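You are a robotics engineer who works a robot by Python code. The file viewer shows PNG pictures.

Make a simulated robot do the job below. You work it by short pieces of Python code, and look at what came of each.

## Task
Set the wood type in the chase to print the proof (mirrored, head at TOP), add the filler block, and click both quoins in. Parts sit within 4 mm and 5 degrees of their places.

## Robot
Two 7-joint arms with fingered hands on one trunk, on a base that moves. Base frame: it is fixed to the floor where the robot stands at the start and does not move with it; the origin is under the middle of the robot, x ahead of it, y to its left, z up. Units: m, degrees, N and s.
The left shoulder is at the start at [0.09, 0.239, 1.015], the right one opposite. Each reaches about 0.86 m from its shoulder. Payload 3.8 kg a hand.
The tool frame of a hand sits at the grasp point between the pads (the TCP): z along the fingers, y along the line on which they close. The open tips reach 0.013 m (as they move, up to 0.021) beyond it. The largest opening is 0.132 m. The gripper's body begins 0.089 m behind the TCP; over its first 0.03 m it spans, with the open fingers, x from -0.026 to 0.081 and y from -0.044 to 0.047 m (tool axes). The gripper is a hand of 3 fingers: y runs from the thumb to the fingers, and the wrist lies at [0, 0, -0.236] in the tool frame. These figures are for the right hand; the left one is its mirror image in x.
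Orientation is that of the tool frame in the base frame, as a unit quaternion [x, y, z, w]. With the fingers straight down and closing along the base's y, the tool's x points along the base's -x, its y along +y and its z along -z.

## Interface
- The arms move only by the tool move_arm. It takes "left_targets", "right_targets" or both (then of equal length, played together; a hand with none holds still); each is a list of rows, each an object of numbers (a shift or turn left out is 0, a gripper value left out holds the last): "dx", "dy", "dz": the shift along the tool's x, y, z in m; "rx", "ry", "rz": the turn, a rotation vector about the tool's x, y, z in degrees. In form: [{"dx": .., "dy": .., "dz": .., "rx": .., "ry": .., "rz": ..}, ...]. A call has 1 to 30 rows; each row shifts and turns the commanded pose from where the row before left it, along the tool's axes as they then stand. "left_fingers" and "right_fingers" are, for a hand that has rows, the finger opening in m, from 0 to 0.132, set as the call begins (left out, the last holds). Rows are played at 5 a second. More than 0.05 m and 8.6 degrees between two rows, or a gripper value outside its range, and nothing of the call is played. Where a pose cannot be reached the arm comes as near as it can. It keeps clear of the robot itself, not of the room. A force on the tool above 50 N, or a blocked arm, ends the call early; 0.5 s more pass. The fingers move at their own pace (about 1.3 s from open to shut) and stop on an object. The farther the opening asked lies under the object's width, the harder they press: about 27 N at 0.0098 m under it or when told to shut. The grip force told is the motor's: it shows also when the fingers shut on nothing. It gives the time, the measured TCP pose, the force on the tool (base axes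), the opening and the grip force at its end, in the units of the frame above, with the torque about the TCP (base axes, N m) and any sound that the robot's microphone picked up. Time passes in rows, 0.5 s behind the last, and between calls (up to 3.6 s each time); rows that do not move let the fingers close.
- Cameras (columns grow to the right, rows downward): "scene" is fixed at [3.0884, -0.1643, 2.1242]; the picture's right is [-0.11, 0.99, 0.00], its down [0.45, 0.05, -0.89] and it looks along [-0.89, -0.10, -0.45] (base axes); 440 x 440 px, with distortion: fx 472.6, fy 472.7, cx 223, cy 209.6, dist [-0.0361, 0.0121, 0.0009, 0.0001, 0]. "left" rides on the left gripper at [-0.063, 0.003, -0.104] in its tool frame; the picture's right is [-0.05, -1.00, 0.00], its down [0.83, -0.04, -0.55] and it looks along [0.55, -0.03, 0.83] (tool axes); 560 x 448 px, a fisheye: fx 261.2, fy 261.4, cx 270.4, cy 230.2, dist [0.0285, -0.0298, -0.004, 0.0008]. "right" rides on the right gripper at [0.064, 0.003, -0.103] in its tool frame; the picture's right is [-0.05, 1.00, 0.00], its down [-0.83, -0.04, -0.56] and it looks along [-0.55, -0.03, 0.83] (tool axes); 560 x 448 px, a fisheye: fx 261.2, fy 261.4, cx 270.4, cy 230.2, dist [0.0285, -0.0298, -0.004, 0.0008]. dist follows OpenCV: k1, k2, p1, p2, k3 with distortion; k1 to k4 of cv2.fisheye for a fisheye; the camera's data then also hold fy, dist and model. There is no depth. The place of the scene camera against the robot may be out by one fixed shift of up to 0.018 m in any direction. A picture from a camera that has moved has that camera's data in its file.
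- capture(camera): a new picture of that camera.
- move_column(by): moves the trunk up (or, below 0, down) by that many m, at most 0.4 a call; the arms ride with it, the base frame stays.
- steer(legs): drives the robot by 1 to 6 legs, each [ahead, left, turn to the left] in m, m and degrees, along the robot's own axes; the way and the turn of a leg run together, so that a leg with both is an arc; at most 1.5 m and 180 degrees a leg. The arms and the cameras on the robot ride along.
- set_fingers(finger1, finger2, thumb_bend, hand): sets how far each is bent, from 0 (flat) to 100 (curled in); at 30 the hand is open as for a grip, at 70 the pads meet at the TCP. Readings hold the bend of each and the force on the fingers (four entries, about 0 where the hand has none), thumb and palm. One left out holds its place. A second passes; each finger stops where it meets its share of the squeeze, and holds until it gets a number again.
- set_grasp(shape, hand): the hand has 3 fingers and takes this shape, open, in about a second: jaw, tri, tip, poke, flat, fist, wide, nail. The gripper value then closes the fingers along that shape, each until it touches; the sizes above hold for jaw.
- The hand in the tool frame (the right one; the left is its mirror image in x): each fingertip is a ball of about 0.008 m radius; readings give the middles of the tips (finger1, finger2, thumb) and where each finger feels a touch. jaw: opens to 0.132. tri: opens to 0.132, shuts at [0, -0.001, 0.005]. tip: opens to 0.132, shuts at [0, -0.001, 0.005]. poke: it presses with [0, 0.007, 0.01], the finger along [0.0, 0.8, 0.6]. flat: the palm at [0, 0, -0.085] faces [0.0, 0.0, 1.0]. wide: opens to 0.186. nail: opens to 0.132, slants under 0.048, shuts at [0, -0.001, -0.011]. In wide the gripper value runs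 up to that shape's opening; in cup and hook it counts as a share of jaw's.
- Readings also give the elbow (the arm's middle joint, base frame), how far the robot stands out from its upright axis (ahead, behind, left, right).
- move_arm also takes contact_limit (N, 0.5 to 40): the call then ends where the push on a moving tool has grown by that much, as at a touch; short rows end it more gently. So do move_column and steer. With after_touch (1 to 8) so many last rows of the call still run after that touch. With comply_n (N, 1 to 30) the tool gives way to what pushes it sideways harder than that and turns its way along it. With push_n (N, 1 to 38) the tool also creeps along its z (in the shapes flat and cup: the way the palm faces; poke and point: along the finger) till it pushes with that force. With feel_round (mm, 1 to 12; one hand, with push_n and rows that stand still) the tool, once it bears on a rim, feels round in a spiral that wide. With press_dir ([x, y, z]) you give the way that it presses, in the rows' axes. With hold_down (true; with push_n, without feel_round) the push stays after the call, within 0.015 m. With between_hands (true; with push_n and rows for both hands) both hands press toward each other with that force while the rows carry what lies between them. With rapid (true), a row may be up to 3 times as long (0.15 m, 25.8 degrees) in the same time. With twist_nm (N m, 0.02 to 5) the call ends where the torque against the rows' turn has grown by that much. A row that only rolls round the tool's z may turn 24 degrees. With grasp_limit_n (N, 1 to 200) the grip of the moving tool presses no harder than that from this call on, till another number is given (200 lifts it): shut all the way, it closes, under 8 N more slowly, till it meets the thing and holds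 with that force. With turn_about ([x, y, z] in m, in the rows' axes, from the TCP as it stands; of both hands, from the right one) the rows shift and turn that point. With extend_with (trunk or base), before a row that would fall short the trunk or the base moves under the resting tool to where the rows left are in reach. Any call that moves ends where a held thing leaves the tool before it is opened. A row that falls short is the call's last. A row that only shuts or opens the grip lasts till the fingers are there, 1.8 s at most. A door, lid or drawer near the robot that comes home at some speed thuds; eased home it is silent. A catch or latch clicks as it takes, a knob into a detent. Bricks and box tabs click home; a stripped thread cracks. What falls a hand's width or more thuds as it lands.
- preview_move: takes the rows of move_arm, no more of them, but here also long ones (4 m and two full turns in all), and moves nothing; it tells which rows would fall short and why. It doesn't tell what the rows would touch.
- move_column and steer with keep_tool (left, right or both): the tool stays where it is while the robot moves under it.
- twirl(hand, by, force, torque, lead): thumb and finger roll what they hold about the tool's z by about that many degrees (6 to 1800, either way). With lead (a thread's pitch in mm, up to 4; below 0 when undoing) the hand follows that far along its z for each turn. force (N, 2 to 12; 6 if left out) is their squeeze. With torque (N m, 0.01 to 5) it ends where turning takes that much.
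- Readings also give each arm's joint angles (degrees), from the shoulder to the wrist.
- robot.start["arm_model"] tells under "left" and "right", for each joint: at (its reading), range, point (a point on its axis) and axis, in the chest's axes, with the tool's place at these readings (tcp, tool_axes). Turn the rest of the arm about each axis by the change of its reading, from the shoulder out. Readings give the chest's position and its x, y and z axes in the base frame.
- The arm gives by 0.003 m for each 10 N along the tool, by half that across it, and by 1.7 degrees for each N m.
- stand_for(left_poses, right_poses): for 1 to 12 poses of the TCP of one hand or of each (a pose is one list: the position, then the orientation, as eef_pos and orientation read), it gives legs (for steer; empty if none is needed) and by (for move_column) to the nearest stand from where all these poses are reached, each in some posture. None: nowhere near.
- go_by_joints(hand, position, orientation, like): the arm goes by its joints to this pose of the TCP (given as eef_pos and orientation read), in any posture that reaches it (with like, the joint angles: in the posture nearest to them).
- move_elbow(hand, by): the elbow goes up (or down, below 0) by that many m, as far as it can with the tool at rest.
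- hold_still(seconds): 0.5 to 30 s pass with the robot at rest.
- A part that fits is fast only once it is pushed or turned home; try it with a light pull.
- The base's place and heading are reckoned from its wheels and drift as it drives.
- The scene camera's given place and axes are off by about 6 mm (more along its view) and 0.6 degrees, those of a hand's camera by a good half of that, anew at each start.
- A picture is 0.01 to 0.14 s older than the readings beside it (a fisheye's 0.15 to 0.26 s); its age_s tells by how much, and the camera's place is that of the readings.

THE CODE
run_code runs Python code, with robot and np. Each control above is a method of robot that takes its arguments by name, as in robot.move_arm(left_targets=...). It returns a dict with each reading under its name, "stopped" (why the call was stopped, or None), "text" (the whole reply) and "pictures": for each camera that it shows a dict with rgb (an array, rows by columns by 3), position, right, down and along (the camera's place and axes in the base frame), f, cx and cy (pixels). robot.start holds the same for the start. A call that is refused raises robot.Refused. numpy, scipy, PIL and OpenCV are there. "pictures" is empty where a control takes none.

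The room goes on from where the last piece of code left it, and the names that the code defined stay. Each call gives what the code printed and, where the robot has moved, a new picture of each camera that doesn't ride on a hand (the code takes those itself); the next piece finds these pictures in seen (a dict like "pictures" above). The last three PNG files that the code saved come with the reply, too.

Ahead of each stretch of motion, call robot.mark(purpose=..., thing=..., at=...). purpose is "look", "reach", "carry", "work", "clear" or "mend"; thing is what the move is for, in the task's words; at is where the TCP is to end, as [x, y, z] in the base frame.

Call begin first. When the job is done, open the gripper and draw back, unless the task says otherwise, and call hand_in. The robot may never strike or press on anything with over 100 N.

Request:
begin()

```text
The code runs in /workdir/runs/start0.
time: 0.0
left_eef_pos: [0.3491, 0.405, 1.0651]
left_orientation: [0.0, 1.0, 0.0, 0.0]
left_contact_force: [-0.3, 0.2, -0.2]
left_ft_torque: [0.0, 0.0, 0.02]
left_finger_gap: 0.1316
left_finger_force: 0.1
left_shape: jaw
left_bend: [30.0, 30.0, 30.0]
left_finger forces: [0.0, 0.0, 0.0, 0.0, 0.0, 0.0]
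left_fingertips: [[-0.0122, 0.0737, 0.0052], [0.012, 0.0739, 0.0049], [-0.0005, -0.0748, 0.0038]]
left_joint angles: [66.6, 132.6, -11.8, 106.2, -47.0, 103.6, -66.9]
left_elbow: [0.079, 0.496, 1.2136]
right_eef_pos: [0.3719, 0.0144, 1.1879]
right_orientation: [0.001, 1.0, 0.001, 0.001]
right_contact_force: [0.3, 0.2, 0.2]
right_ft_torque: [0.0, 0.02, -0.02]
right_finger_gap: 0.1318
right_finger_force: 0.1
right_shape: jaw
right_bend: [30.0, 30.0, 30.0]
right_finger forces: [0.1, 0.0, 0.0, 0.1, 0.0, 0.1]
right_fingertips: [[0.0115, 0.0747, 0.0054], [-0.0121, 0.0736, 0.005], [-0.0003, -0.0747, 0.0037]]
right_joint angles: [165.1, 40.7, -72.8, 73.8, 132.5, -115.2, -7.6]
right_elbow: [0.3175, -0.2404, 1.2811]
trunk travel left (down, up): [-0.325, 0.157]
robot x, y, heading: [0.0003, -0.0005, 0.3]
stands out: [0.437, 0.283, 0.574, 0.311]
chest position: [0.0502, 0.0004, 1.0244]
chest axes: [[0.8578, 0.0, -0.514], [0.0, 1.0, 0.0], [0.514, 0.0, 0.8578]]
at 0 s; pictures: scene
```

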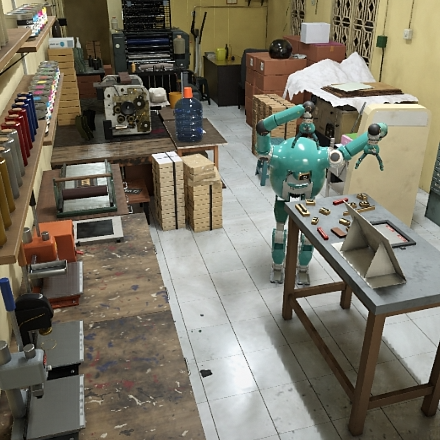

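```python
from PIL import Image
import cv2
print(robot.start.keys())
def save(p,name,scale=1):
    im=Image.fromarray(p['rgb'])
    if scale!=1: im=im.resize((int(im.width*scale),int(im.height*scale)),Image.LANCZOS)
    im.save(name)
P={}
for c in ['scene','left','right']:
    r=robot.capture(camera=c)
    P[c]=r['pictures'][c]
    print(c,{k:v for k,v in P[c].items() if k!='rgb'})
save(P['left'],'l0.png',2);save(P['right'],'r0.png',2)
Image.fromarray(P['scene']['rgb'][170:330,270:440]).resize((1020,960),Image.LANCZOS).save('s0.png')
print(robot.start['arm_model'])
```

```text
dict_keys(['stopped', 'text', 'time', 'left_eef_pos', 'left_orientation', 'left_contact_force', 'left_ft_torque', 'left_finger_gap', 'left_finger_force', 'left_shape', 'left_bend', 'left_finger forces', 'left_fingertips', 'left_joint angles', 'left_elbow', 'right_eef_pos', 'right_orientation', 'right_contact_force', 'right_ft_torque', 'right_finger_gap', 'right_finger_force', 'right_shape', 'right_bend', 'right_finger forces', 'right_fingertips', 'right_joint angles', 'right_elbow', 'trunk travel left (down, up)', 'robot x, y, heading', 'stands out', 'chest position', 'chest axes', 'pictures', 'arm_model'])
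scene {'position': array([ 3.0884, -0.1643,  2.1242]), 'right': array([-0.1085,  0.9941,  0.    ]), 'down': array([ 0.4487,  0.049 , -0.8923]), 'along': array([-0.8871, -0.0968, -0.4513]), 'f': 472.6, 'cx': 223.0, 'cy': 209.6, 'fy': 472.7, 'dist': array([-0.0361,  0.0121,  0.0009,  0.0001,  0.    ]), 'model': 'radial', 'age_s': 0.04}
left {'position': array([0.4123, 0.4074, 1.1687]), 'right': array([ 5.150e-02, -9.986e-01,  4.000e-04]), 'down': array([-0.8298, -0.0425,  0.5564]), 'along': array([-0.5557, -0.0291, -0.8309]), 'f': 261.2, 'cx': 270.4, 'cy': 230.2, 'fy': 261.4, 'dist': array([ 0.0285, -0.0298, -0.004 ,  0.0008]), 'model': 'fisheye', 'age_s': 0.222}
right {'position': array([0.309 , 0.019 , 1.2902]), 'right': array([0.0552, 0.9985, 0.0023]), 'down': array([ 0.8304, -0.0472,  0.5553]), 'along': array([ 0.5545, -0.0287, -0.8317]), 'f': 261.2, 'cx': 270.4, 'cy': 230.2, 'fy': 261.4, 'dist': array([ 0.0285, -0.0298, -0.004 ,  0.0008]), 'model': 'fisheye', 'age_s': 0.229}
{'left': {'at': [66.62, 132.57, -11.78, 106.25, -46.98, 103.61, -66.88], 'range': [[-66.0, 170.0], [-23.0, 147.0], [-147.0, 147.0], [2.0, 144.0], [-164.0, 164.0], [-115.0, 115.0], [-172.0, 172.0]], 'point': [[0.02, 0.1739, 0.0], [0.0387, 0.2393, 0.0118], [0.0007, 0.3179, 0.0533], [-0.0716, 0.4966, 0.1743], [-0.0167, 0.482, 0.2563], [0.114, 0.4049, 0.3902], [0.1423, 0.4049, 0.343]], 'axis': [[0.0, -0.9553, -0.2955], [0.3969, -0.2713, 0.8769], [0.3935, -0.8128, -0.4295], [0.7307, 0.56, -0.3904], [-0.6457, 0.3813, -0.6616], [0.3365, 0.9198, 0.2017], [-0.5143, 0.0001, 0.8576]], 'slides': [False, False, False, False, False, False, False], 'tcp': [0.2355, 0.4049, 0.1875], 'tool_axes': [[-0.8576, -0.0004, -0.5143], [-0.0003, 1.0, -0.0003], [0.5143, -0.0001, -0.8576]]}, 'right': {'at': [165.11, 40.66, -72.78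, 73.76, 132.54, -115.17, -7.61], 'range': [[-66.0, 170.0], [-23.0, 147.0], [-147.0, 147.0], [2.0, 144.0], [-164.0, 164.0], [-115.0, 115.0], [-172.0, 172.0]], 'point': [[0.02, -0.1739, 0.0], [0.0252, -0.2311, 0.0383], [0.048, -0.2425, 0.1316], [0.0956, -0.2407, 0.3542], [0.0929, -0.1667, 0.421], [0.0697, 0.0147, 0.5076], [0.0979, 0.0148, 0.4605]], 'axis': [[0.0, -0.9553, 0.2955], [0.9664, -0.0759, -0.2454], [0.2357, -0.1186, 0.9646], [-0.9534, -0.2206, 0.2058], [-0.115, 0.8963, 0.4282], [0.8501, -0.1342, 0.5092], [0.514, 0.0013, -0.8578]], 'slides': [False, False, False, False, False, False, False], 'tcp': [0.1912, 0.015, 0.3049], 'tool_axes': [[-0.8578, 0.0018, -0.514], [0.0008, 1.0, 0.002], [0.514, 0.0013, -0.8578]]}}
at 0 s; pictures: l0.png, r0.png, s0.png
```

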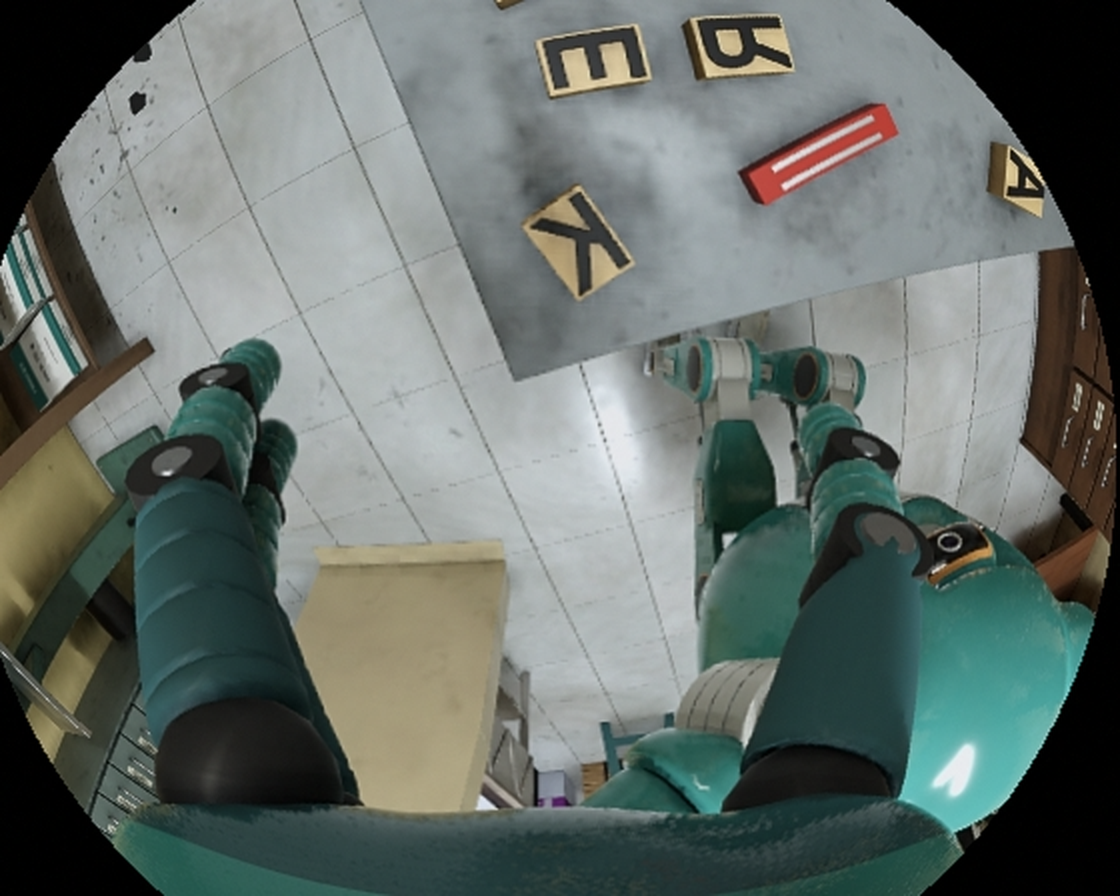

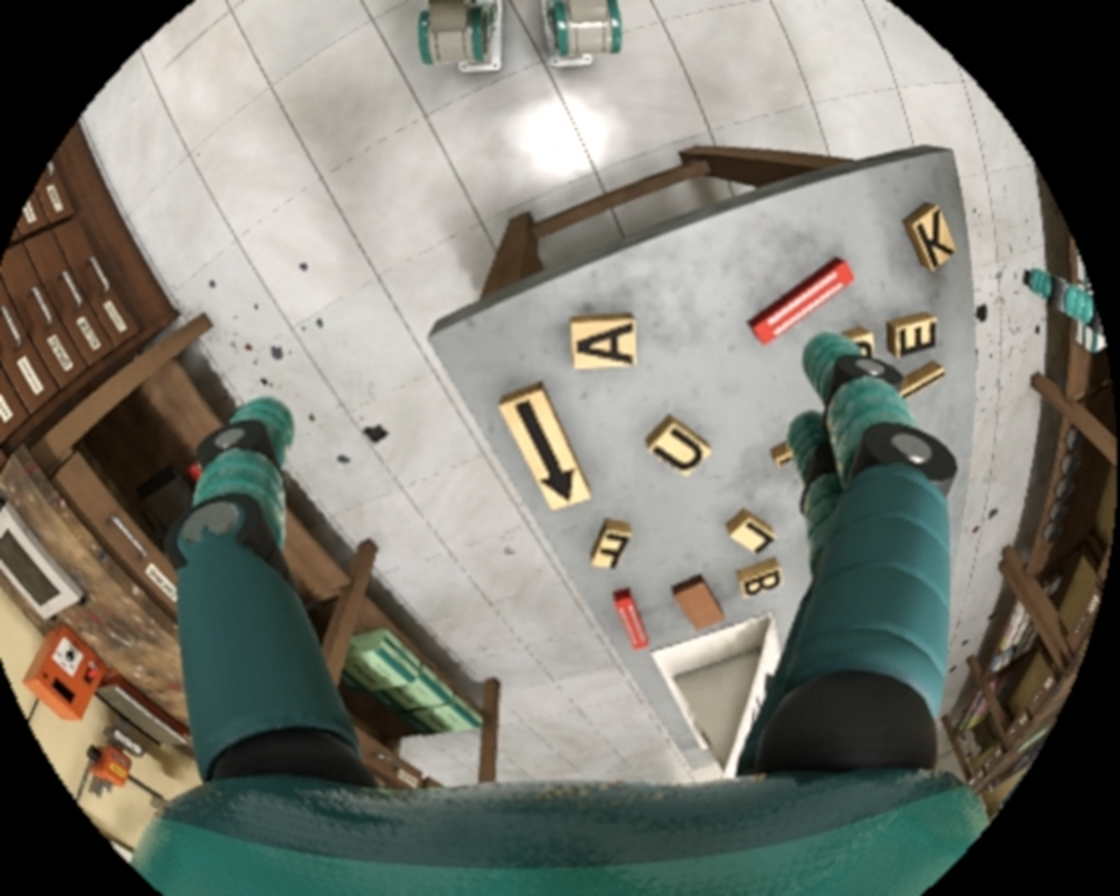

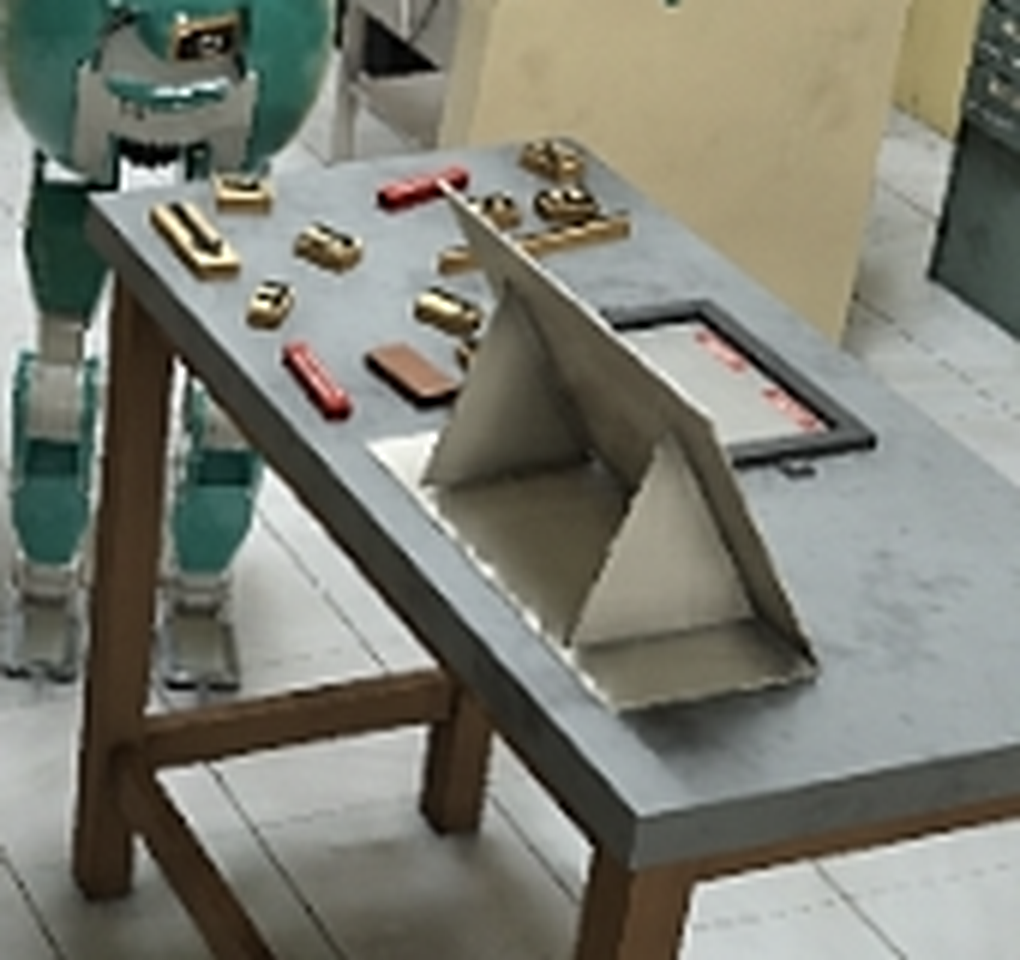

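```python
from scipy.spatial.transform import Rotation as Rot
from scipy.optimize import least_squares
np.set_printoptions(precision=4,suppress=True)
def Kmat(p): return np.array([[p['f'],0,p['cx']],[0,p.get('fy',p['f']),p['cy']],[0,0,1.]])
def Rcam(p): return np.stack([p['right'],p['down'],p['along']],1)
def ray(p,uv):
    uv=np.array(uv,float).reshape(-1,1,2)
    if p['model']=='fisheye':
        x=(uv[:,0,0]-p['cx'])/p['f']; y=(uv[:,0,1]-p['cy'])/p['fy']
        td=np.hypot(x,y); k=p['dist']; th=td.copy()
        for i in range(30):
            f=th*(1+k[0]*th**2+k[1]*th**4+k[2]*th**6+k[3]*th**8)-td
            df=1+3*k[0]*th**2+5*k[1]*th**4+7*k[2]*th**6+9*k[3]*th**8
            th=th-f/df
        s=np.sin(th)/np.maximum(td,1e-12)
        d=np.stack([x*s,y*s,np.cos(th)],1)
    else:
        n=cv2.undistortPoints(uv,Kmat(p),np.array(p['dist'],float))[:,0]
        d=np.c_[n,np.ones(len(n))]
    d=d@Rcam(p).T
    return d/np.linalg.norm(d,axis=1,keepdims=True)
def proj(p,X):
    X=np.array(X,float).reshape(-1,3)
    c=(X-p['position'])@np.linalg.inv(Rcam(p)).T
    if p['model']=='fisheye':
        r=np.hypot(c[:,0],c[:,1]); th=np.arctan2(r,c[:,2]); k=p['dist']
        td=th*(1+k[0]*th**2+k[1]*th**4+k[2]*th**6+k[3]*th**8)
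        s=td/np.maximum(r,1e-12)
        return np.stack([p['cx']+p['f']*c[:,0]*s,p['cy']+p['fy']*c[:,1]*s],1)
    return cv2.projectPoints(c.reshape(-1,1,3),np.zeros(3),np.zeros(3),Kmat(p),np.array(p['dist'],float))[0][:,0]
def onz(p,uv,z):
    d=ray(p,uv); t=(z-p['position'][2])/d[:,2]
    return p['position']+d*t[:,None]
def tri(obs):
    A=np.zeros((3,3));b=np.zeros(3)
    for p,uv in obs:
        d=ray(p,uv)[0]; M=np.eye(3)-np.outer(d,d); A+=M; b+=M@p['position']
    X=np.linalg.solve(A,b)
    return X,[np.round(proj(p,X)[0]-uv,1) for p,uv in obs]
L,R,S=P['left'],P['right'],P['scene']
def h(u,v): return ((u+.5)/2-.5,(v+.5)/2-.5)
def sc(u,v): return (270+(u+.5)/6-.5,170+(v+.5)/6-.5)
print('corner',tri([(L,h(515,380)),(R,h(951,149))]))
print('corner',tri([(L,h(515,380)),(R,h(951,149)),(S,sc(575,137))]))
print('corner2',tri([(R,h(431,337)),(S,sc(88,200))]))
print('K',tri([(L,h(580,242)),(R,h(934,236))]))
print('E',tri([(L,h(595,58)),(R,h(917,334))]))
print('Q',tri([(L,h(828,152)),(R,h(803,301))]))
print('A',tri([(L,h(1025,180)),(R,h(605,343))]))
save(P['scene'],'s1.png',2.5)
```

```text
corner (array([0.2633, 0.4175, 0.8526]), [array([-0.3,  0.8]), array([-0.3,  0.4])])
corner (array([0.264 , 0.4277, 0.855 ]), [array([-8.1,  0.9]), array([3.8, 2. ]), array([-2.9,  0.8])])
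corner2 (array([ 0.4615, -0.0797,  0.8561]), [array([ 3.6, -0.1]), array([-1. , -0.3])])
K (array([0.3587, 0.384 , 0.8732]), [array([-1. ,  2.8]), array([-0.7,  1.5])])
E (array([0.4616, 0.3833, 0.8753]), [array([-1.2,  4.2]), array([-0.5,  2.4])])
Q (array([0.4349, 0.2432, 0.8733]), [array([-1. ,  2.4]), array([-0.4,  1.8])])
A (array([0.4739, 0.0642, 0.8788]), [array([-1.4,  2.8]), array([-0.2,  3.4])])
at 0 s; pictures: s1.png
```

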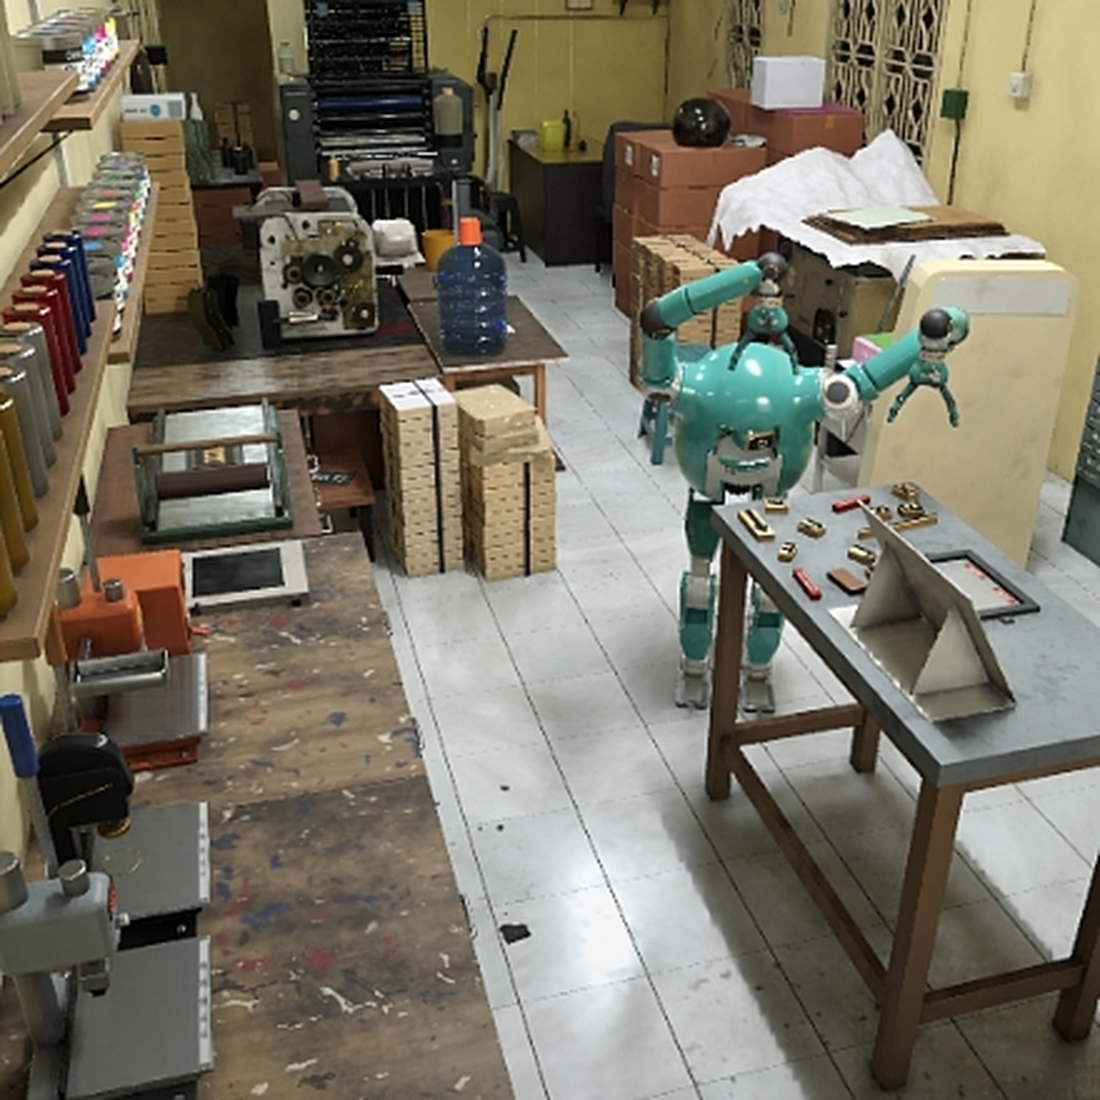

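```python
def ortho(p,x0,x1,y0,y1,z,res=0.001,O=(0,0),ang=0):
    # frame rotated by ang about O; image up = +x', left = +y'
    xs=np.arange(x1,x0,-res); ys=np.arange(y1,y0,-res)
    X,Y=np.meshgrid(xs,ys,indexing='ij')
    c,s=np.cos(np.radians(ang)),np.sin(np.radians(ang))
    W=np.stack([O[0]+c*X-s*Y,O[1]+s*X+c*Y,np.full_like(X,z)],-1).reshape(-1,3)
    uv=proj(p,W).astype(np.float32).reshape(X.shape+(2,))
    cc=((W-p['position'])@p['along']).reshape(X.shape)
    if p['model']!='fisheye': uv[cc<0.05]=-10
    else:
        nn=np.linalg.norm(W-p['position'],axis=1).reshape(X.shape); uv[cc/nn<0.1]=-10
    return cv2.remap(p['rgb'],uv[...,0],uv[...,1],cv2.INTER_CUBIC)
def grid(im,x0,x1,y0,y1,res,step,lines=True):
    im=im.copy(); ov=im.copy()
    for x in np.arange(np.ceil(x0/step)*step,x1,step):
        r=int(round((x1-x)/res)); 
        cv2.line(ov,(0,r),(im.shape[1] if lines else 12,r),(0,255,255),1)
    for y in np.arange(np.ceil(y0/step)*step,y1,step):
        c=int(round((y1-y)/res)); cv2.line(ov,(c,0),(c,im.shape[0] if lines else 12),(0,255,255),1)
    im=cv2.addWeighted(im,.7,ov,.3,0)
    for x in np.arange(np.ceil(x0/step)*step,x1,step):
        r=int(round((x1-x)/res)); cv2.putText(im,'%.2f'%x,(2,r-2),0,.4,(255,255,0),1)
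    for y in np.arange(np.ceil(y0/step)*step,y1,step):
        c=int(round((y1-y)/res)); cv2.putText(im,'%.2f'%y,(c+2,12),0,.4,(255,255,0),1)
    return im
def omap(p,name,x0,x1,y0,y1,z,res,step,O=(0,0),ang=0,lines=True):
    Image.fromarray(grid(ortho(p,x0,x1,y0,y1,z,res,O,ang),x0,x1,y0,y1,res,step,lines)).save(name)
omap(S,'a.png',0.1,1.9,-0.3,1.1,0.853,0.0018,0.1)
omap(R,'b.png',0.1,1.4,-0.3,0.8,0.853,0.0013,0.1)
omap(L,'c.png',-1.5,1.5,-0.8,2.4,0.0,0.003,0.25)
```

```text
at 0 s; pictures: a.png, b.png, c.png
```

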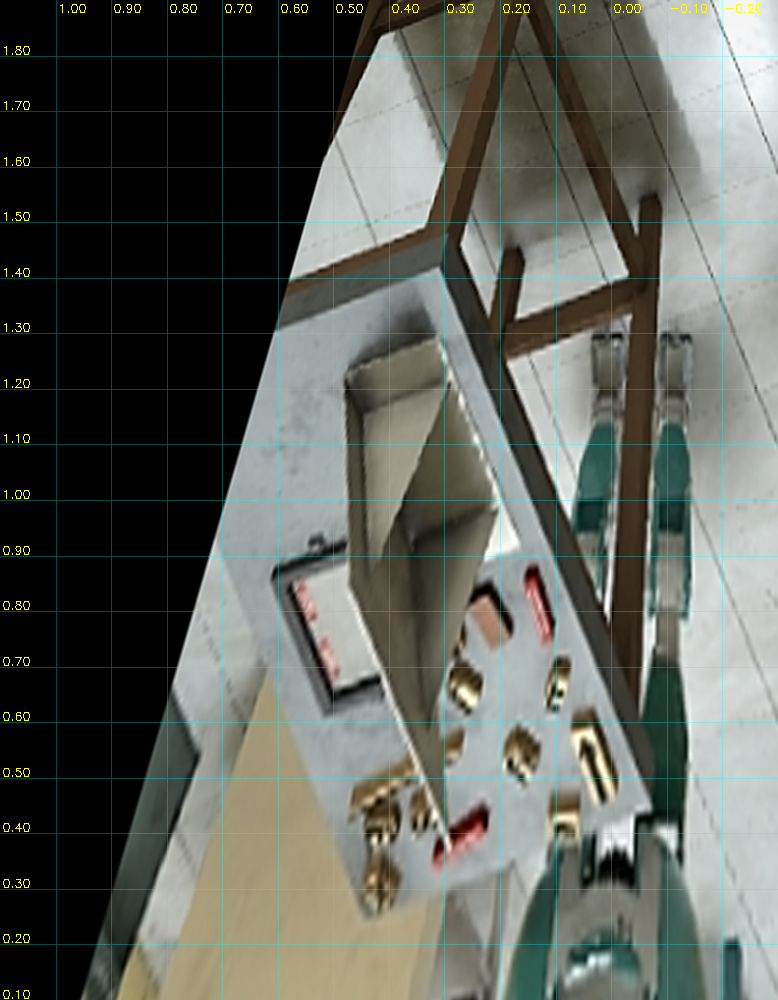

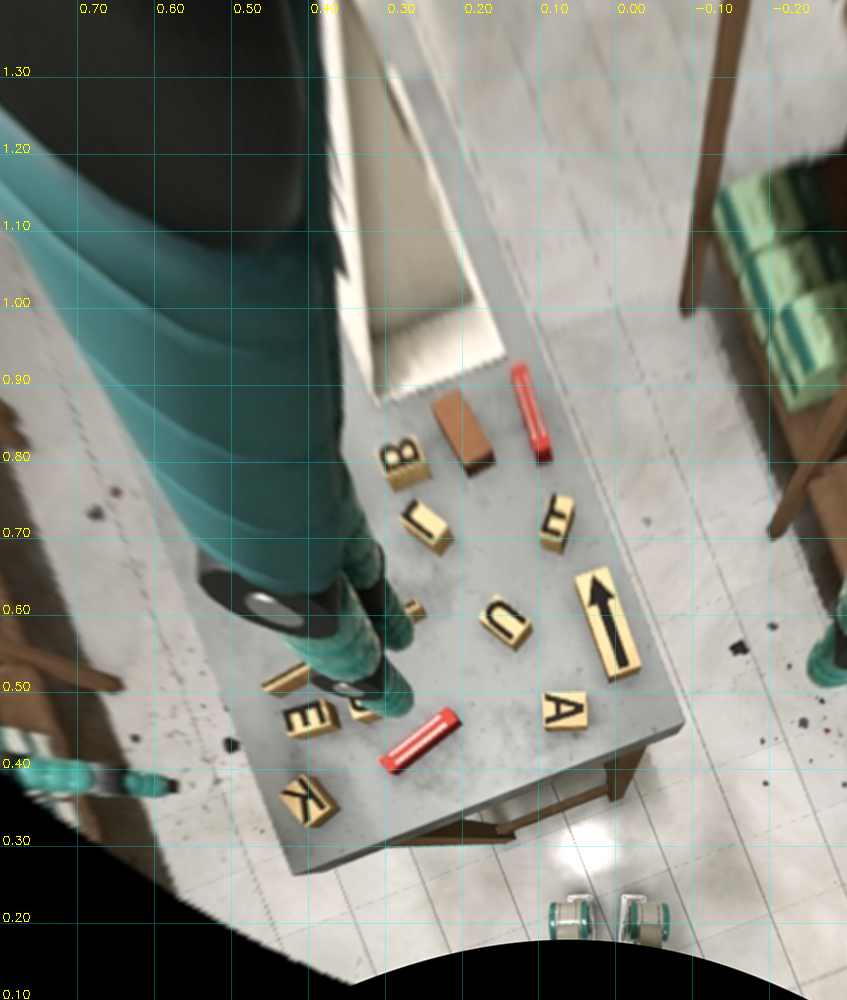

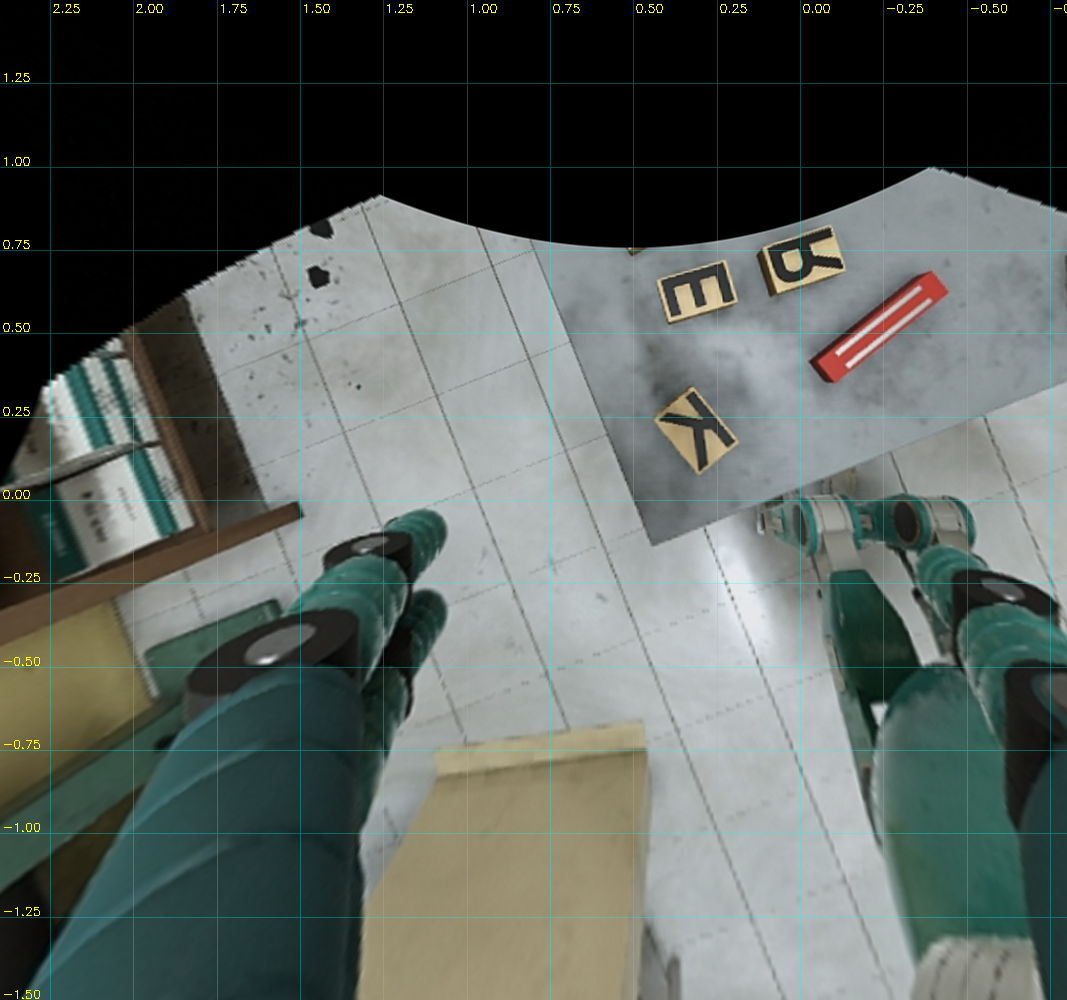

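```python
st=robot.start
def pose(r,hand): return np.array(r[hand+'_eef_pos'],float),Rot.from_quat(r[hand+'_orientation'])
def row(p0,R0,p1,R1):
    d=R0.inv().apply(p1-p0); rv=(R0.inv()*R1).as_rotvec(degrees=True)
    return dict(dx=float(d[0]),dy=float(d[1]),dz=float(d[2]),rx=float(rv[0]),ry=float(rv[1]),rz=float(rv[2]))
Rdown=Rot.from_quat([0,1,0,0])
def Rd(yaw): return Rot.from_euler('z',yaw,degrees=True)*Rdown
p0,R0=pose(st,'right')
for x in [0.6,0.66,0.70,0.74,0.78]:
    r=robot.preview_move(right_targets=[row(p0,R0,np.array([x,-0.239,0.87]),Rd(0))])
    print(x,r['text'])
for x in [0.7,0.75,0.8]:
    print(x,robot.stand_for(right_poses=[[x,-0.239,0.87,0,1,0,0]]))
```

```text
0.6 every row is in reach
right fingertips at the last pose, as now bent (base frame): [[0.587, -0.165, 0.865], [0.611, -0.165, 0.865], [0.599, -0.314, 0.866]]
0.66 every row is in reach
right fingertips at the last pose, as now bent (base frame): [[0.647, -0.165, 0.865], [0.671, -0.165, 0.865], [0.659, -0.314, 0.866]]
0.7 every row is in reach
right fingertips at the last pose, as now bent (base frame): [[0.687, -0.165, 0.865], [0.711, -0.165, 0.865], [0.699, -0.314, 0.866]]
0.74 right hand would fall short: row 1 (row 1: the arm is stretched; short by 0.038 m and 0.0 degrees; no clear posture reaches the last pose from here; it does with the base 0.1 m ahead and 0.0 to the left; it does with the tool turned by [21.0, -21.0, 0.0] degrees about the base axes; with extend_with the robot looks for a place from which the rows are in reach)
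right fingertips at the last pose, as now bent (base frame): [[0.727, -0.164, 0.865], [0.751, -0.164, 0.865], [0.739, -0.313, 0.866]]
0.78 right hand would fall short: row 1 (row 1: the arm is stretched; short by 0.103 m and 0.0 degrees; no clear posture reaches the last pose from here; it does with the base 0.2 m ahead and 0.0 to the left; it does with the tool turned by [0.0, -30.0, 0.0] degrees about the base axes; with extend_with the robot looks for a place from which the rows are in reach)
right fingertips at the last pose, as now bent (base frame): [[0.767, -0.164, 0.865], [0.791, -0.164, 0.865], [0.779, -0.313, 0.866]]
0.7 {'stopped': None, 'text': 'legs: [[0.15, 0.0, 0.0]]\nby: 0.0', 'legs': [[0.15, 0.0, 0.0]], 'by': 0.0, 'pictures': {}}
0.75 {'stopped': None, 'text': 'legs: [[0.15, 0.0, 0.0], [0.0, 0.0, 15.0]]\nby: 0.0', 'legs': [[0.15, 0.0, 0.0], [0.0, 0.0, 15.0]], 'by': 0.0, 'pictures': {}}
0.8 {'stopped': None, 'text': 'legs: [[0.15, 0.0, 0.0], [0.0, 0.0, 15.0]]\nby: 0.0', 'legs': [[0.15, 0.0, 0.0], [0.0, 0.0, 15.0]], 'by': 0.0, 'pictures': {}}
at 0 s; pictures: scene
```

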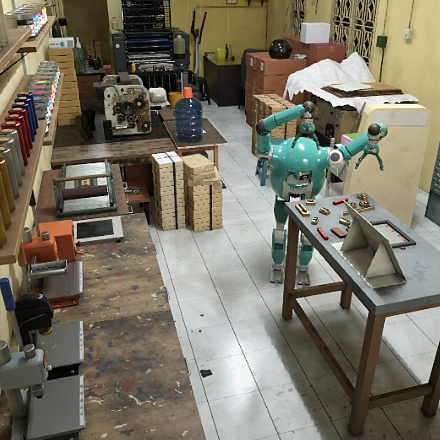

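```python
for uv in [(700,600),(720,540),(760,510),(800,505),(700,660),(690,365),(650,360),(700,450)]:
    d=ray(L,h(*uv))[0]
    print(uv,[np.round(L['position']+d*(y-L['position'][1])/d[1],3) for y in (0.12,0.06,0.0)])
C0=np.array([0.263,0.418]); TA=21.7
U=np.array([np.cos(np.radians(TA)),np.sin(np.radians(TA))]); V=np.array([U[1],-U[0]])
def uvt(X): X=np.array(X)[...,:2]-C0; return np.stack([X@U,X@V],-1)
def xy(u,v): return C0+u*U+v*V
# proof stand
for n,q in [('base far-front',sc(818,678)),('base far-back',sc(618,712)),('base near-back',sc(362,441))]:
    print(n,uvt(onz(S,q,0.856)))
for z in [1.05,1.1,1.15]:
    print(z,uvt(onz(S,sc(712,422),z)),uvt(onz(S,sc(440,183),z)))
for n,q in [('chase',sc(877,440)),('chase',sc(700,297)),('tab far back',sc(637,820)),('tab near back',sc(88,200)),('tab near front',sc(575,137))]:
    print(n,uvt(onz(S,q,0.86)))
AM=st['arm_model']
def fk(hand,q,chest_p,chest_ax,full=False):
    m=AM[hand]; Rm=np.eye(3); t=np.zeros(3); pts=[]
    for i in range(7):
        a=np.array(m['axis'][i]); a=a/np.linalg.norm(a); p=np.array(m['point'][i])
        pts.append(Rm@p+t)
        Ri=Rot.from_rotvec(a*np.radians(q[i]-m['at'][i])).as_matrix()
        t=t+Rm@(p-Ri@p); Rm=Rm@Ri
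    Cx=np.array(chest_ax).T; cp=np.array(chest_p)
    pos=cp+Cx@(Rm@np.array(m['tcp'])+t); Rt=Cx@Rm@np.array(m['tool_axes']).T
    if full: return pos,Rt,[cp+Cx@x for x in pts]
    return pos,Rt
print(fk('right',st['right_joint angles'],st['chest position'],st['chest axes'],True))
```

```text
(700, 600) [array([-0.203,  0.12 ,  0.631]), array([-0.331,  0.06 ,  0.519]), array([-0.46 ,  0.   ,  0.406])]
(720, 540) [array([-0.077,  0.12 ,  0.625]), array([-0.179,  0.06 ,  0.512]), array([-0.281,  0.   ,  0.399])]
(760, 510) [array([0.041, 0.12 , 0.702]), array([-0.036,  0.06 ,  0.604]), array([-0.113,  0.   ,  0.507])]
(800, 505) [array([0.108, 0.12 , 0.776]), array([0.044, 0.06 , 0.694]), array([-0.019,  0.   ,  0.612])]
(700, 660) [array([-0.263,  0.12 ,  0.707]), array([-0.404,  0.06 ,  0.611]), array([-0.545,  0.   ,  0.514])]
(690, 365) [array([0.064, 0.12 , 0.316]), array([-0.009,  0.06 ,  0.138]), array([-0.081,  0.   , -0.04 ])]
(650, 360) [array([-0.055,  0.12 ,  0.012]), array([-0.153,  0.06 , -0.23 ]), array([-0.251,  0.   , -0.471])]
(700, 450) [array([-0.028,  0.12 ,  0.457]), array([-0.12 ,  0.06 ,  0.309]), array([-0.212,  0.   ,  0.16 ])]
base far-front [[0.9287 0.3072]]
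base far-back [[0.9254 0.4781]]
base near-back [[0.5153 0.4817]]
1.05 [[0.8505 0.3847]] [[0.4239 0.3817]]
1.1 [[0.9231 0.4406]] [[0.5163 0.4377]]
1.15 [[0.9957 0.4965]] [[0.6087 0.4938]]
chase [[0.6408 0.0501]]
chase [[0.3653 0.0501]]
tab far back [[1.0468 0.5371]]
tab near back [[0.0133 0.5345]]
tab near front [[ 0.0085 -0.0262]]
(array([0.3712, 0.015 , 1.1876]), array([[-1.    ,  0.0025,  0.0006],
       [ 0.0026,  1.    ,  0.0004],
       [-0.0006,  0.0004, -1.    ]]), [array([ 0.0674, -0.1735,  1.0141]), array([ 0.0915, -0.2307,  1.0443]), array([ 0.159 , -0.2422,  1.1126]), array([ 0.3143, -0.2405,  1.2791]), array([ 0.3463, -0.1665,  1.3377]), array([0.371 , 0.0149, 1.4239]), array([0.371 , 0.0149, 1.369 ])])
at 0 s; pictures: none, as the robot has not moved
```

```python
import time
t0=time.time()
for yaw in [0,90,180,-90]:
    print('yaw',yaw)
    for x in [0.68,0.55,0.42,0.34,0.28,0.22]:
        s=''
        for y in [0.2,0.1,0.0,-0.1,-0.2,-0.3,-0.4,-0.5]:
            r=robot.preview_move(right_targets=[row(p0,R0,np.array([x,y,0.87]),Rd(yaw))])
            t=r['text']
            s+=' O' if t.startswith('every') else (' .' if 'no clear posture' in t else ' p')
        print(x,s)
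print(time.time()-t0, t)
```

```text
yaw 0
0.68  . . . O O O O .
0.55  . O O O O O O O
0.42  O O O O O O O O
0.34  O O O O O O O O
0.28  O O O p p p O O
0.22  O O p p p p p p
yaw 90
0.68  . . . O O O p .
0.55  . O O O O O O O
0.42  O O O O O O O O
0.34  O O O O O O O O
0.28  O O O p p p O O
0.22  O O p p p p p p
yaw 180
0.68  . . . O O O O .
0.55  . O O O O O O O
0.42  O O O O O O O O
0.34  O p p p O O O O
0.28  p p p p p p O O
0.22  p p p p p p p p
yaw -90
0.68  . . . O O O O .
0.55  . O O O O O O O
0.42  O O O O O O O O
0.34  O O O O O O O O
0.28  O O O p p p O O
0.22  O O p p p p p p
59.76352143287659 right hand would fall short: row 1 (row 1: joint 2 at its end (1 is at the shoulder); short by 0.072 m and 10.0 degrees; another posture of the arm reaches the last pose; with extend_with the robot looks for a place from which the rows are in reach)
right fingertips at the last pose, as now bent (base frame): [[0.293, -0.488, 0.866], [0.293, -0.512, 0.866], [0.144, -0.5, 0.867]]
at 0 s; pictures: scene
```

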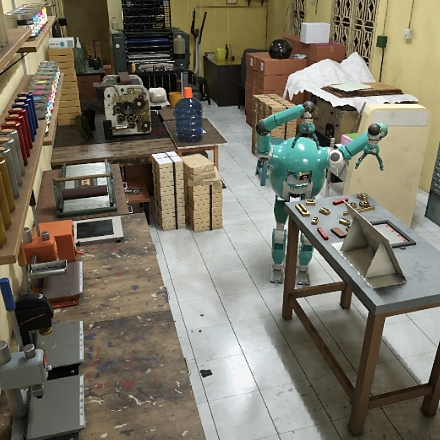

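```python
def leg(P0,h0,P1,h1):
    th=np.radians(h1-h0); c,s=np.cos(np.radians(h0)),np.sin(np.radians(h0))
    d=np.array([[c,s],[-s,c]])@(np.array(P1)-np.array(P0))
    if abs(th)>1e-6:
        M=np.array([[np.sin(th),-(1-np.cos(th))],[1-np.cos(th),np.sin(th)]])/th
        d=np.linalg.solve(M,d)
    return [float(d[0]),float(d[1]),float(h1-h0)]
W1=xy(-0.26,-0.31); W2=xy(0.46,-0.285)
legs=[leg([0,0],0.3,W1,-24),leg(W1,-24,W2,-48.3)]
print(W1,W2,legs)
c,s=np.cos(np.radians(-48.3)),np.sin(np.radians(-48.3))
at=[W2[0]+c*0.372-s*0.014,W2[1]+s*0.372+c*0.014,1.188]
robot.mark(purpose='reach',thing='the chase and the wood type',at=[float(a) for a in at])
r=robot.steer(legs=legs); cur=r
print(r['text'])
R1=robot.capture(camera='right')['pictures']['right']; L1=robot.capture(camera='left')['pictures']['left']
Image.fromarray(R1['rgb'][::-1,::-1]).resize((1400,1120),Image.LANCZOS).save('r1.png')
save(L1,'l1.png',1.5)
```

```text
[-0.0932  0.6099] [0.585  0.8529] [[-0.21808308281215122, 0.5821143399796623, -24.3], [0.4073516746544389, 0.6007828152166983, -24.299999999999997]]
time: 11.0
left_eef_pos: [1.1368, 0.8083, 1.0641]
left_orientation: [0.433, 0.901, 0.0, -0.001]
left_contact_force: [0.7, 0.0, 0.2]
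left_ft_torque: [0.02, -0.04, 0.01]
left_finger_gap: 0.1316
left_finger_force: 0.0
left_shape: jaw
left_bend: [30.0, 30.0, 30.0]
left_finger forces: [0.1, 0.0, 0.0, 0.0, 0.1, 0.0]
left_fingertips: [[-0.0122, 0.0737, 0.0052], [0.012, 0.0739, 0.0049], [-0.0005, -0.0748, 0.0038]]
left_joint angles: [66.6, 132.6, -11.8, 106.2, -47.0, 103.6, -66.9]
left_elbow: [1.0401, 1.0751, 1.2119]
right_eef_pos: [0.8463, 0.5476, 1.189]
right_orientation: [0.434, 0.901, 0.001, 0.0]
right_contact_force: [-0.4, 0.1, 0.4]
right_ft_torque: [0.02, -0.03, -0.01]
right_finger_gap: 0.1318
right_finger_force: 0.0
right_shape: jaw
right_bend: [30.0, 30.0, 30.0]
right_finger forces: [0.0, 0.1, 0.0, 0.0, 0.0, 0.0]
right_fingertips: [[0.0115, 0.0747, 0.0054], [-0.0121, 0.0736, 0.005], [-0.0003, -0.0747, 0.0037]]
right_joint angles: [165.1, 40.7, -72.8, 73.8, 132.5, -115.2, -7.6]
right_elbow: [0.6156, 0.4312, 1.2817]
trunk travel left (down, up): [-0.325, 0.157]
robot x, y, heading: [0.6022, 0.8282, -51.2]
stands out: [0.437, 0.283, 0.574, 0.311]
chest position: [0.6346, 0.7877, 1.0257]
chest axes: [[0.536, -0.6696, -0.5141], [0.7808, 0.6248, 0.0003], [0.3211, -0.4015, 0.8577]]
at 11 s; pictures: scene, r1.png, l1.png
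```

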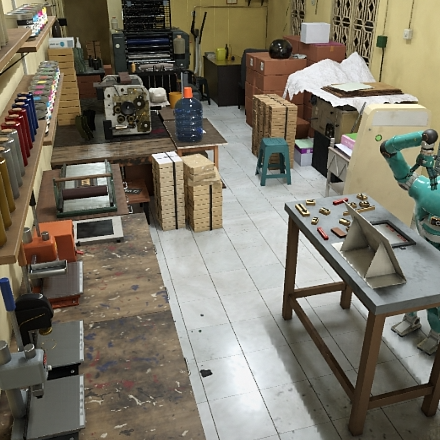

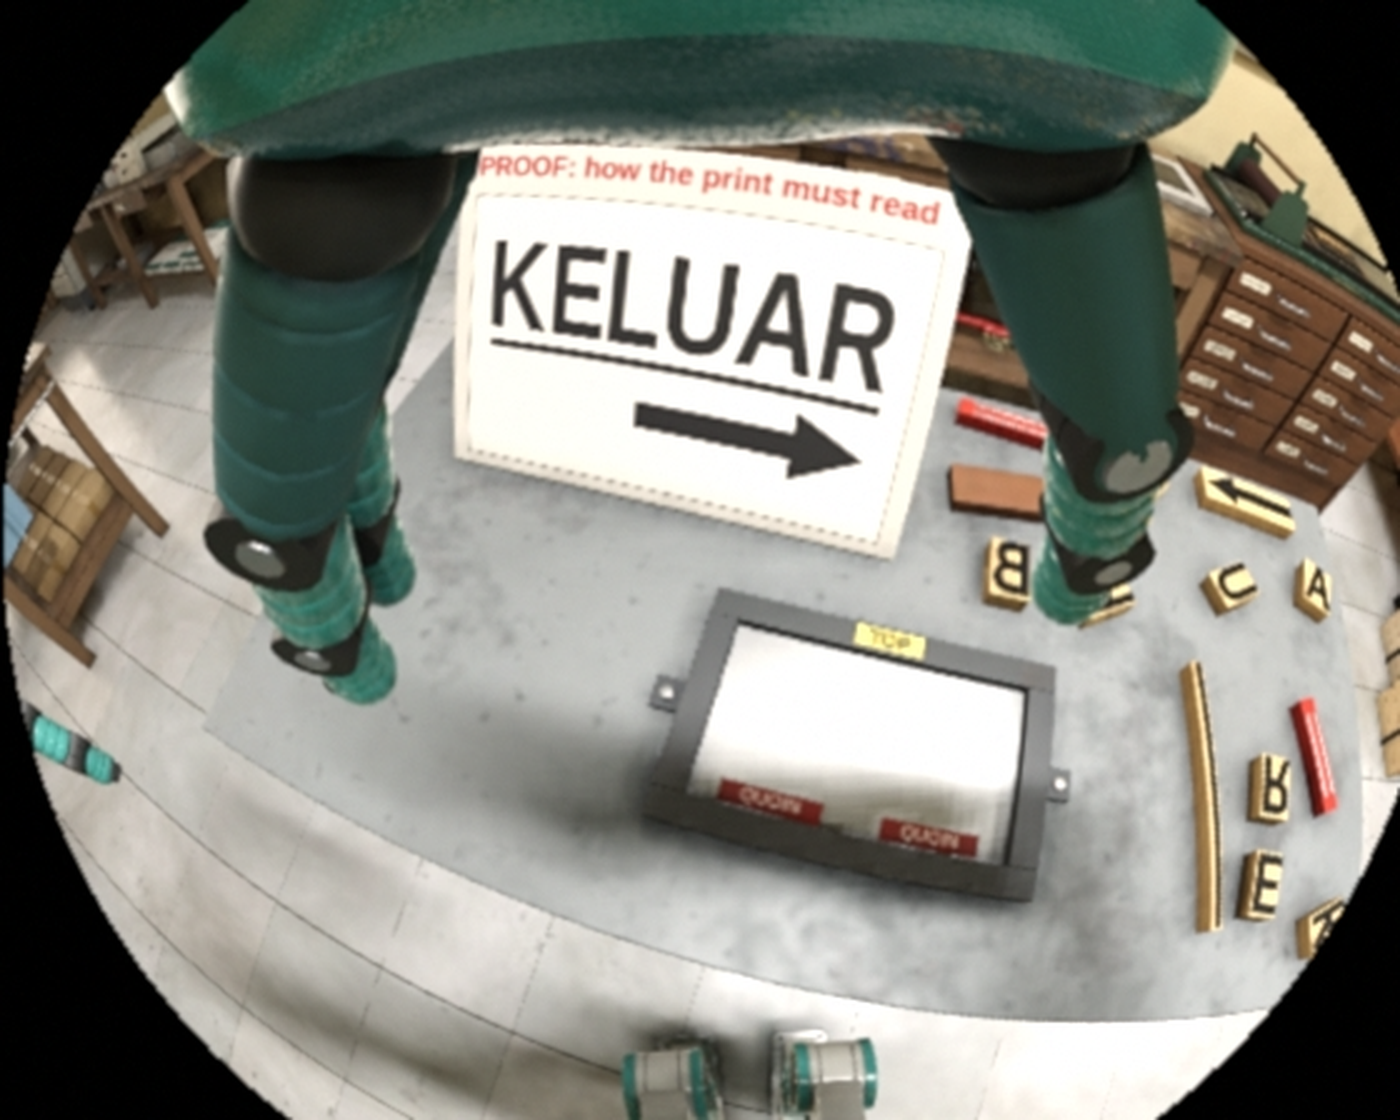

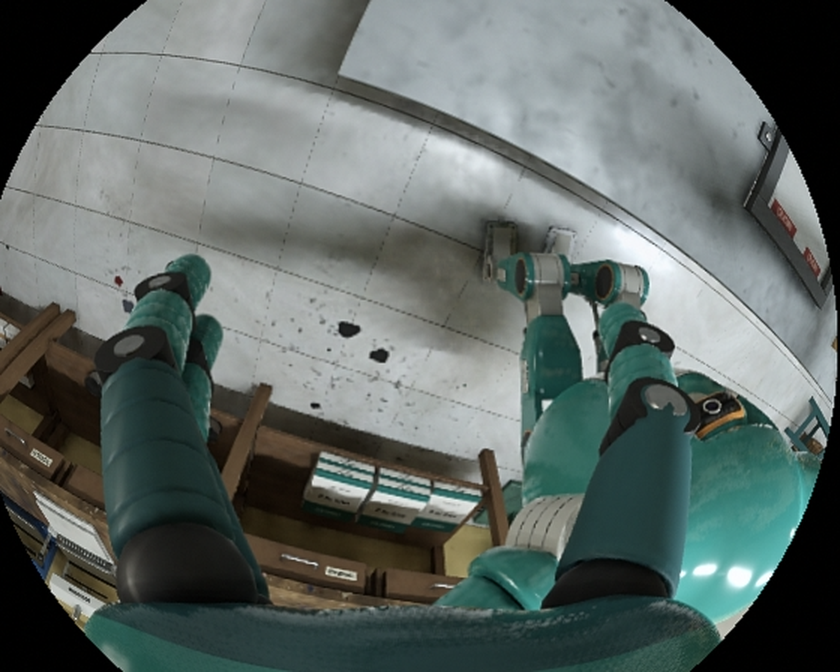

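```python
print({k:v for k,v in R1.items() if k!='rgb'})
# work frame: X to the right (seen from the robot), Y away
class Fr:
    def __init__(s,O,ang): s.O=np.array(O,float); s.ang=ang; a=np.radians(ang); s.ex=np.array([np.cos(a),np.sin(a)]); s.ey=np.array([-np.sin(a),np.cos(a)])
    def w(s,X):
        X=np.array(X,float); o=X.copy(); o[...,:2]=s.O+X[...,:1]*s.ex+X[...,1:2]*s.ey; return o
    def l(s,X):
        X=np.array(X,float); o=X.copy(); d=X[...,:2]-s.O; o[...,0]=d@s.ex; o[...,1]=d@s.ey; return o
F=Fr(xy(0.5,0.0),TA+180)
def ortho2(p,F,x0,x1,y0,y1,z,res):
    xs=x0+res*np.arange(int(round((x1-x0)/res))); ys=y1-res*np.arange(int(round((y1-y0)/res)))
    X,Y=np.meshgrid(xs,ys)
    W=F.w(np.stack([X,Y,np.full_like(X,z)],-1).reshape(-1,3))
    uv=proj(p,W).astype(np.float32).reshape(X.shape+(2,))
    cc=((W-p['position'])@p['along']/np.linalg.norm(W-p['position'],axis=1)).reshape(X.shape); uv[cc<0.1]=-10
    return cv2.remap(p['rgb'],uv[...,0],uv[...,1],cv2.INTER_CUBIC)
def omap2(p,name,F,x0,x1,y0,y1,z,res,step,polys=(),alpha=.25):
    im=ortho2(p,F,x0,x1,y0,y1,z,res); ov=im.copy()
    xs=np.arange(np.ceil(x0/step)*step,x1,step); ys=np.arange(np.ceil(y0/step)*step,y1,step)
    for x in xs: c=int(round((x-x0)/res)); cv2.line(ov,(c,0),(c,im.shape[0]),(0,255,255),1)
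    for y in ys: r=int(round((y1-y)/res)); cv2.line(ov,(0,r),(im.shape[1],r),(0,255,255),1)
    im=cv2.addWeighted(im,1-alpha,ov,alpha,0)
    for x in xs: c=int(round((x-x0)/res)); cv2.putText(im,'%d'%round(x*1000),(c+2,12),0,.4,(0,0,255),1)
    for y in ys: r=int(round((y1-y)/res)); cv2.putText(im,'%d'%round(y*1000),(2,r-2),0,.4,(0,0,255),1)
    for pl in polys:
        q=np.array(pl)[:,:2]; q=np.stack([(q[:,0]-x0)/res,(y1-q[:,1])/res],1)
        cv2.polylines(im,[np.round(q*16).astype(np.int32)],True,(0,255,0),1,cv2.LINE_AA,4)
    if name: Image.fromarray(im).save(name)
    return im
omap2(R1,'a.png',F,-0.22,0.56,-0.05,0.6,0.875,0.0006,0.05)
# earlier picture in the same frame
omap2(R,'b.png',F,-0.05,0.56,-0.05,0.6,0.875,0.0006,0.05)
Image.fromarray(R1['rgb'][::-1,::-1][220:380,245:445]).resize((1400,1120),Image.BICUBIC).save('c.png')
```

```text
{'position': array([0.8104, 0.5994, 1.2909]), 'right': array([0.8131, 0.5821, 0.0012]), 'down': array([ 0.4837, -0.6768,  0.5548]), 'along': array([ 0.3238, -0.4506, -0.8319]), 'f': 261.2, 'cx': 270.4, 'cy': 230.2, 'fy': 261.4, 'dist': array([ 0.0285, -0.0298, -0.004 ,  0.0008]), 'model': 'fisheye', 'age_s': 0.229}
at 11 s; pictures: a.png, b.png, c.png
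```

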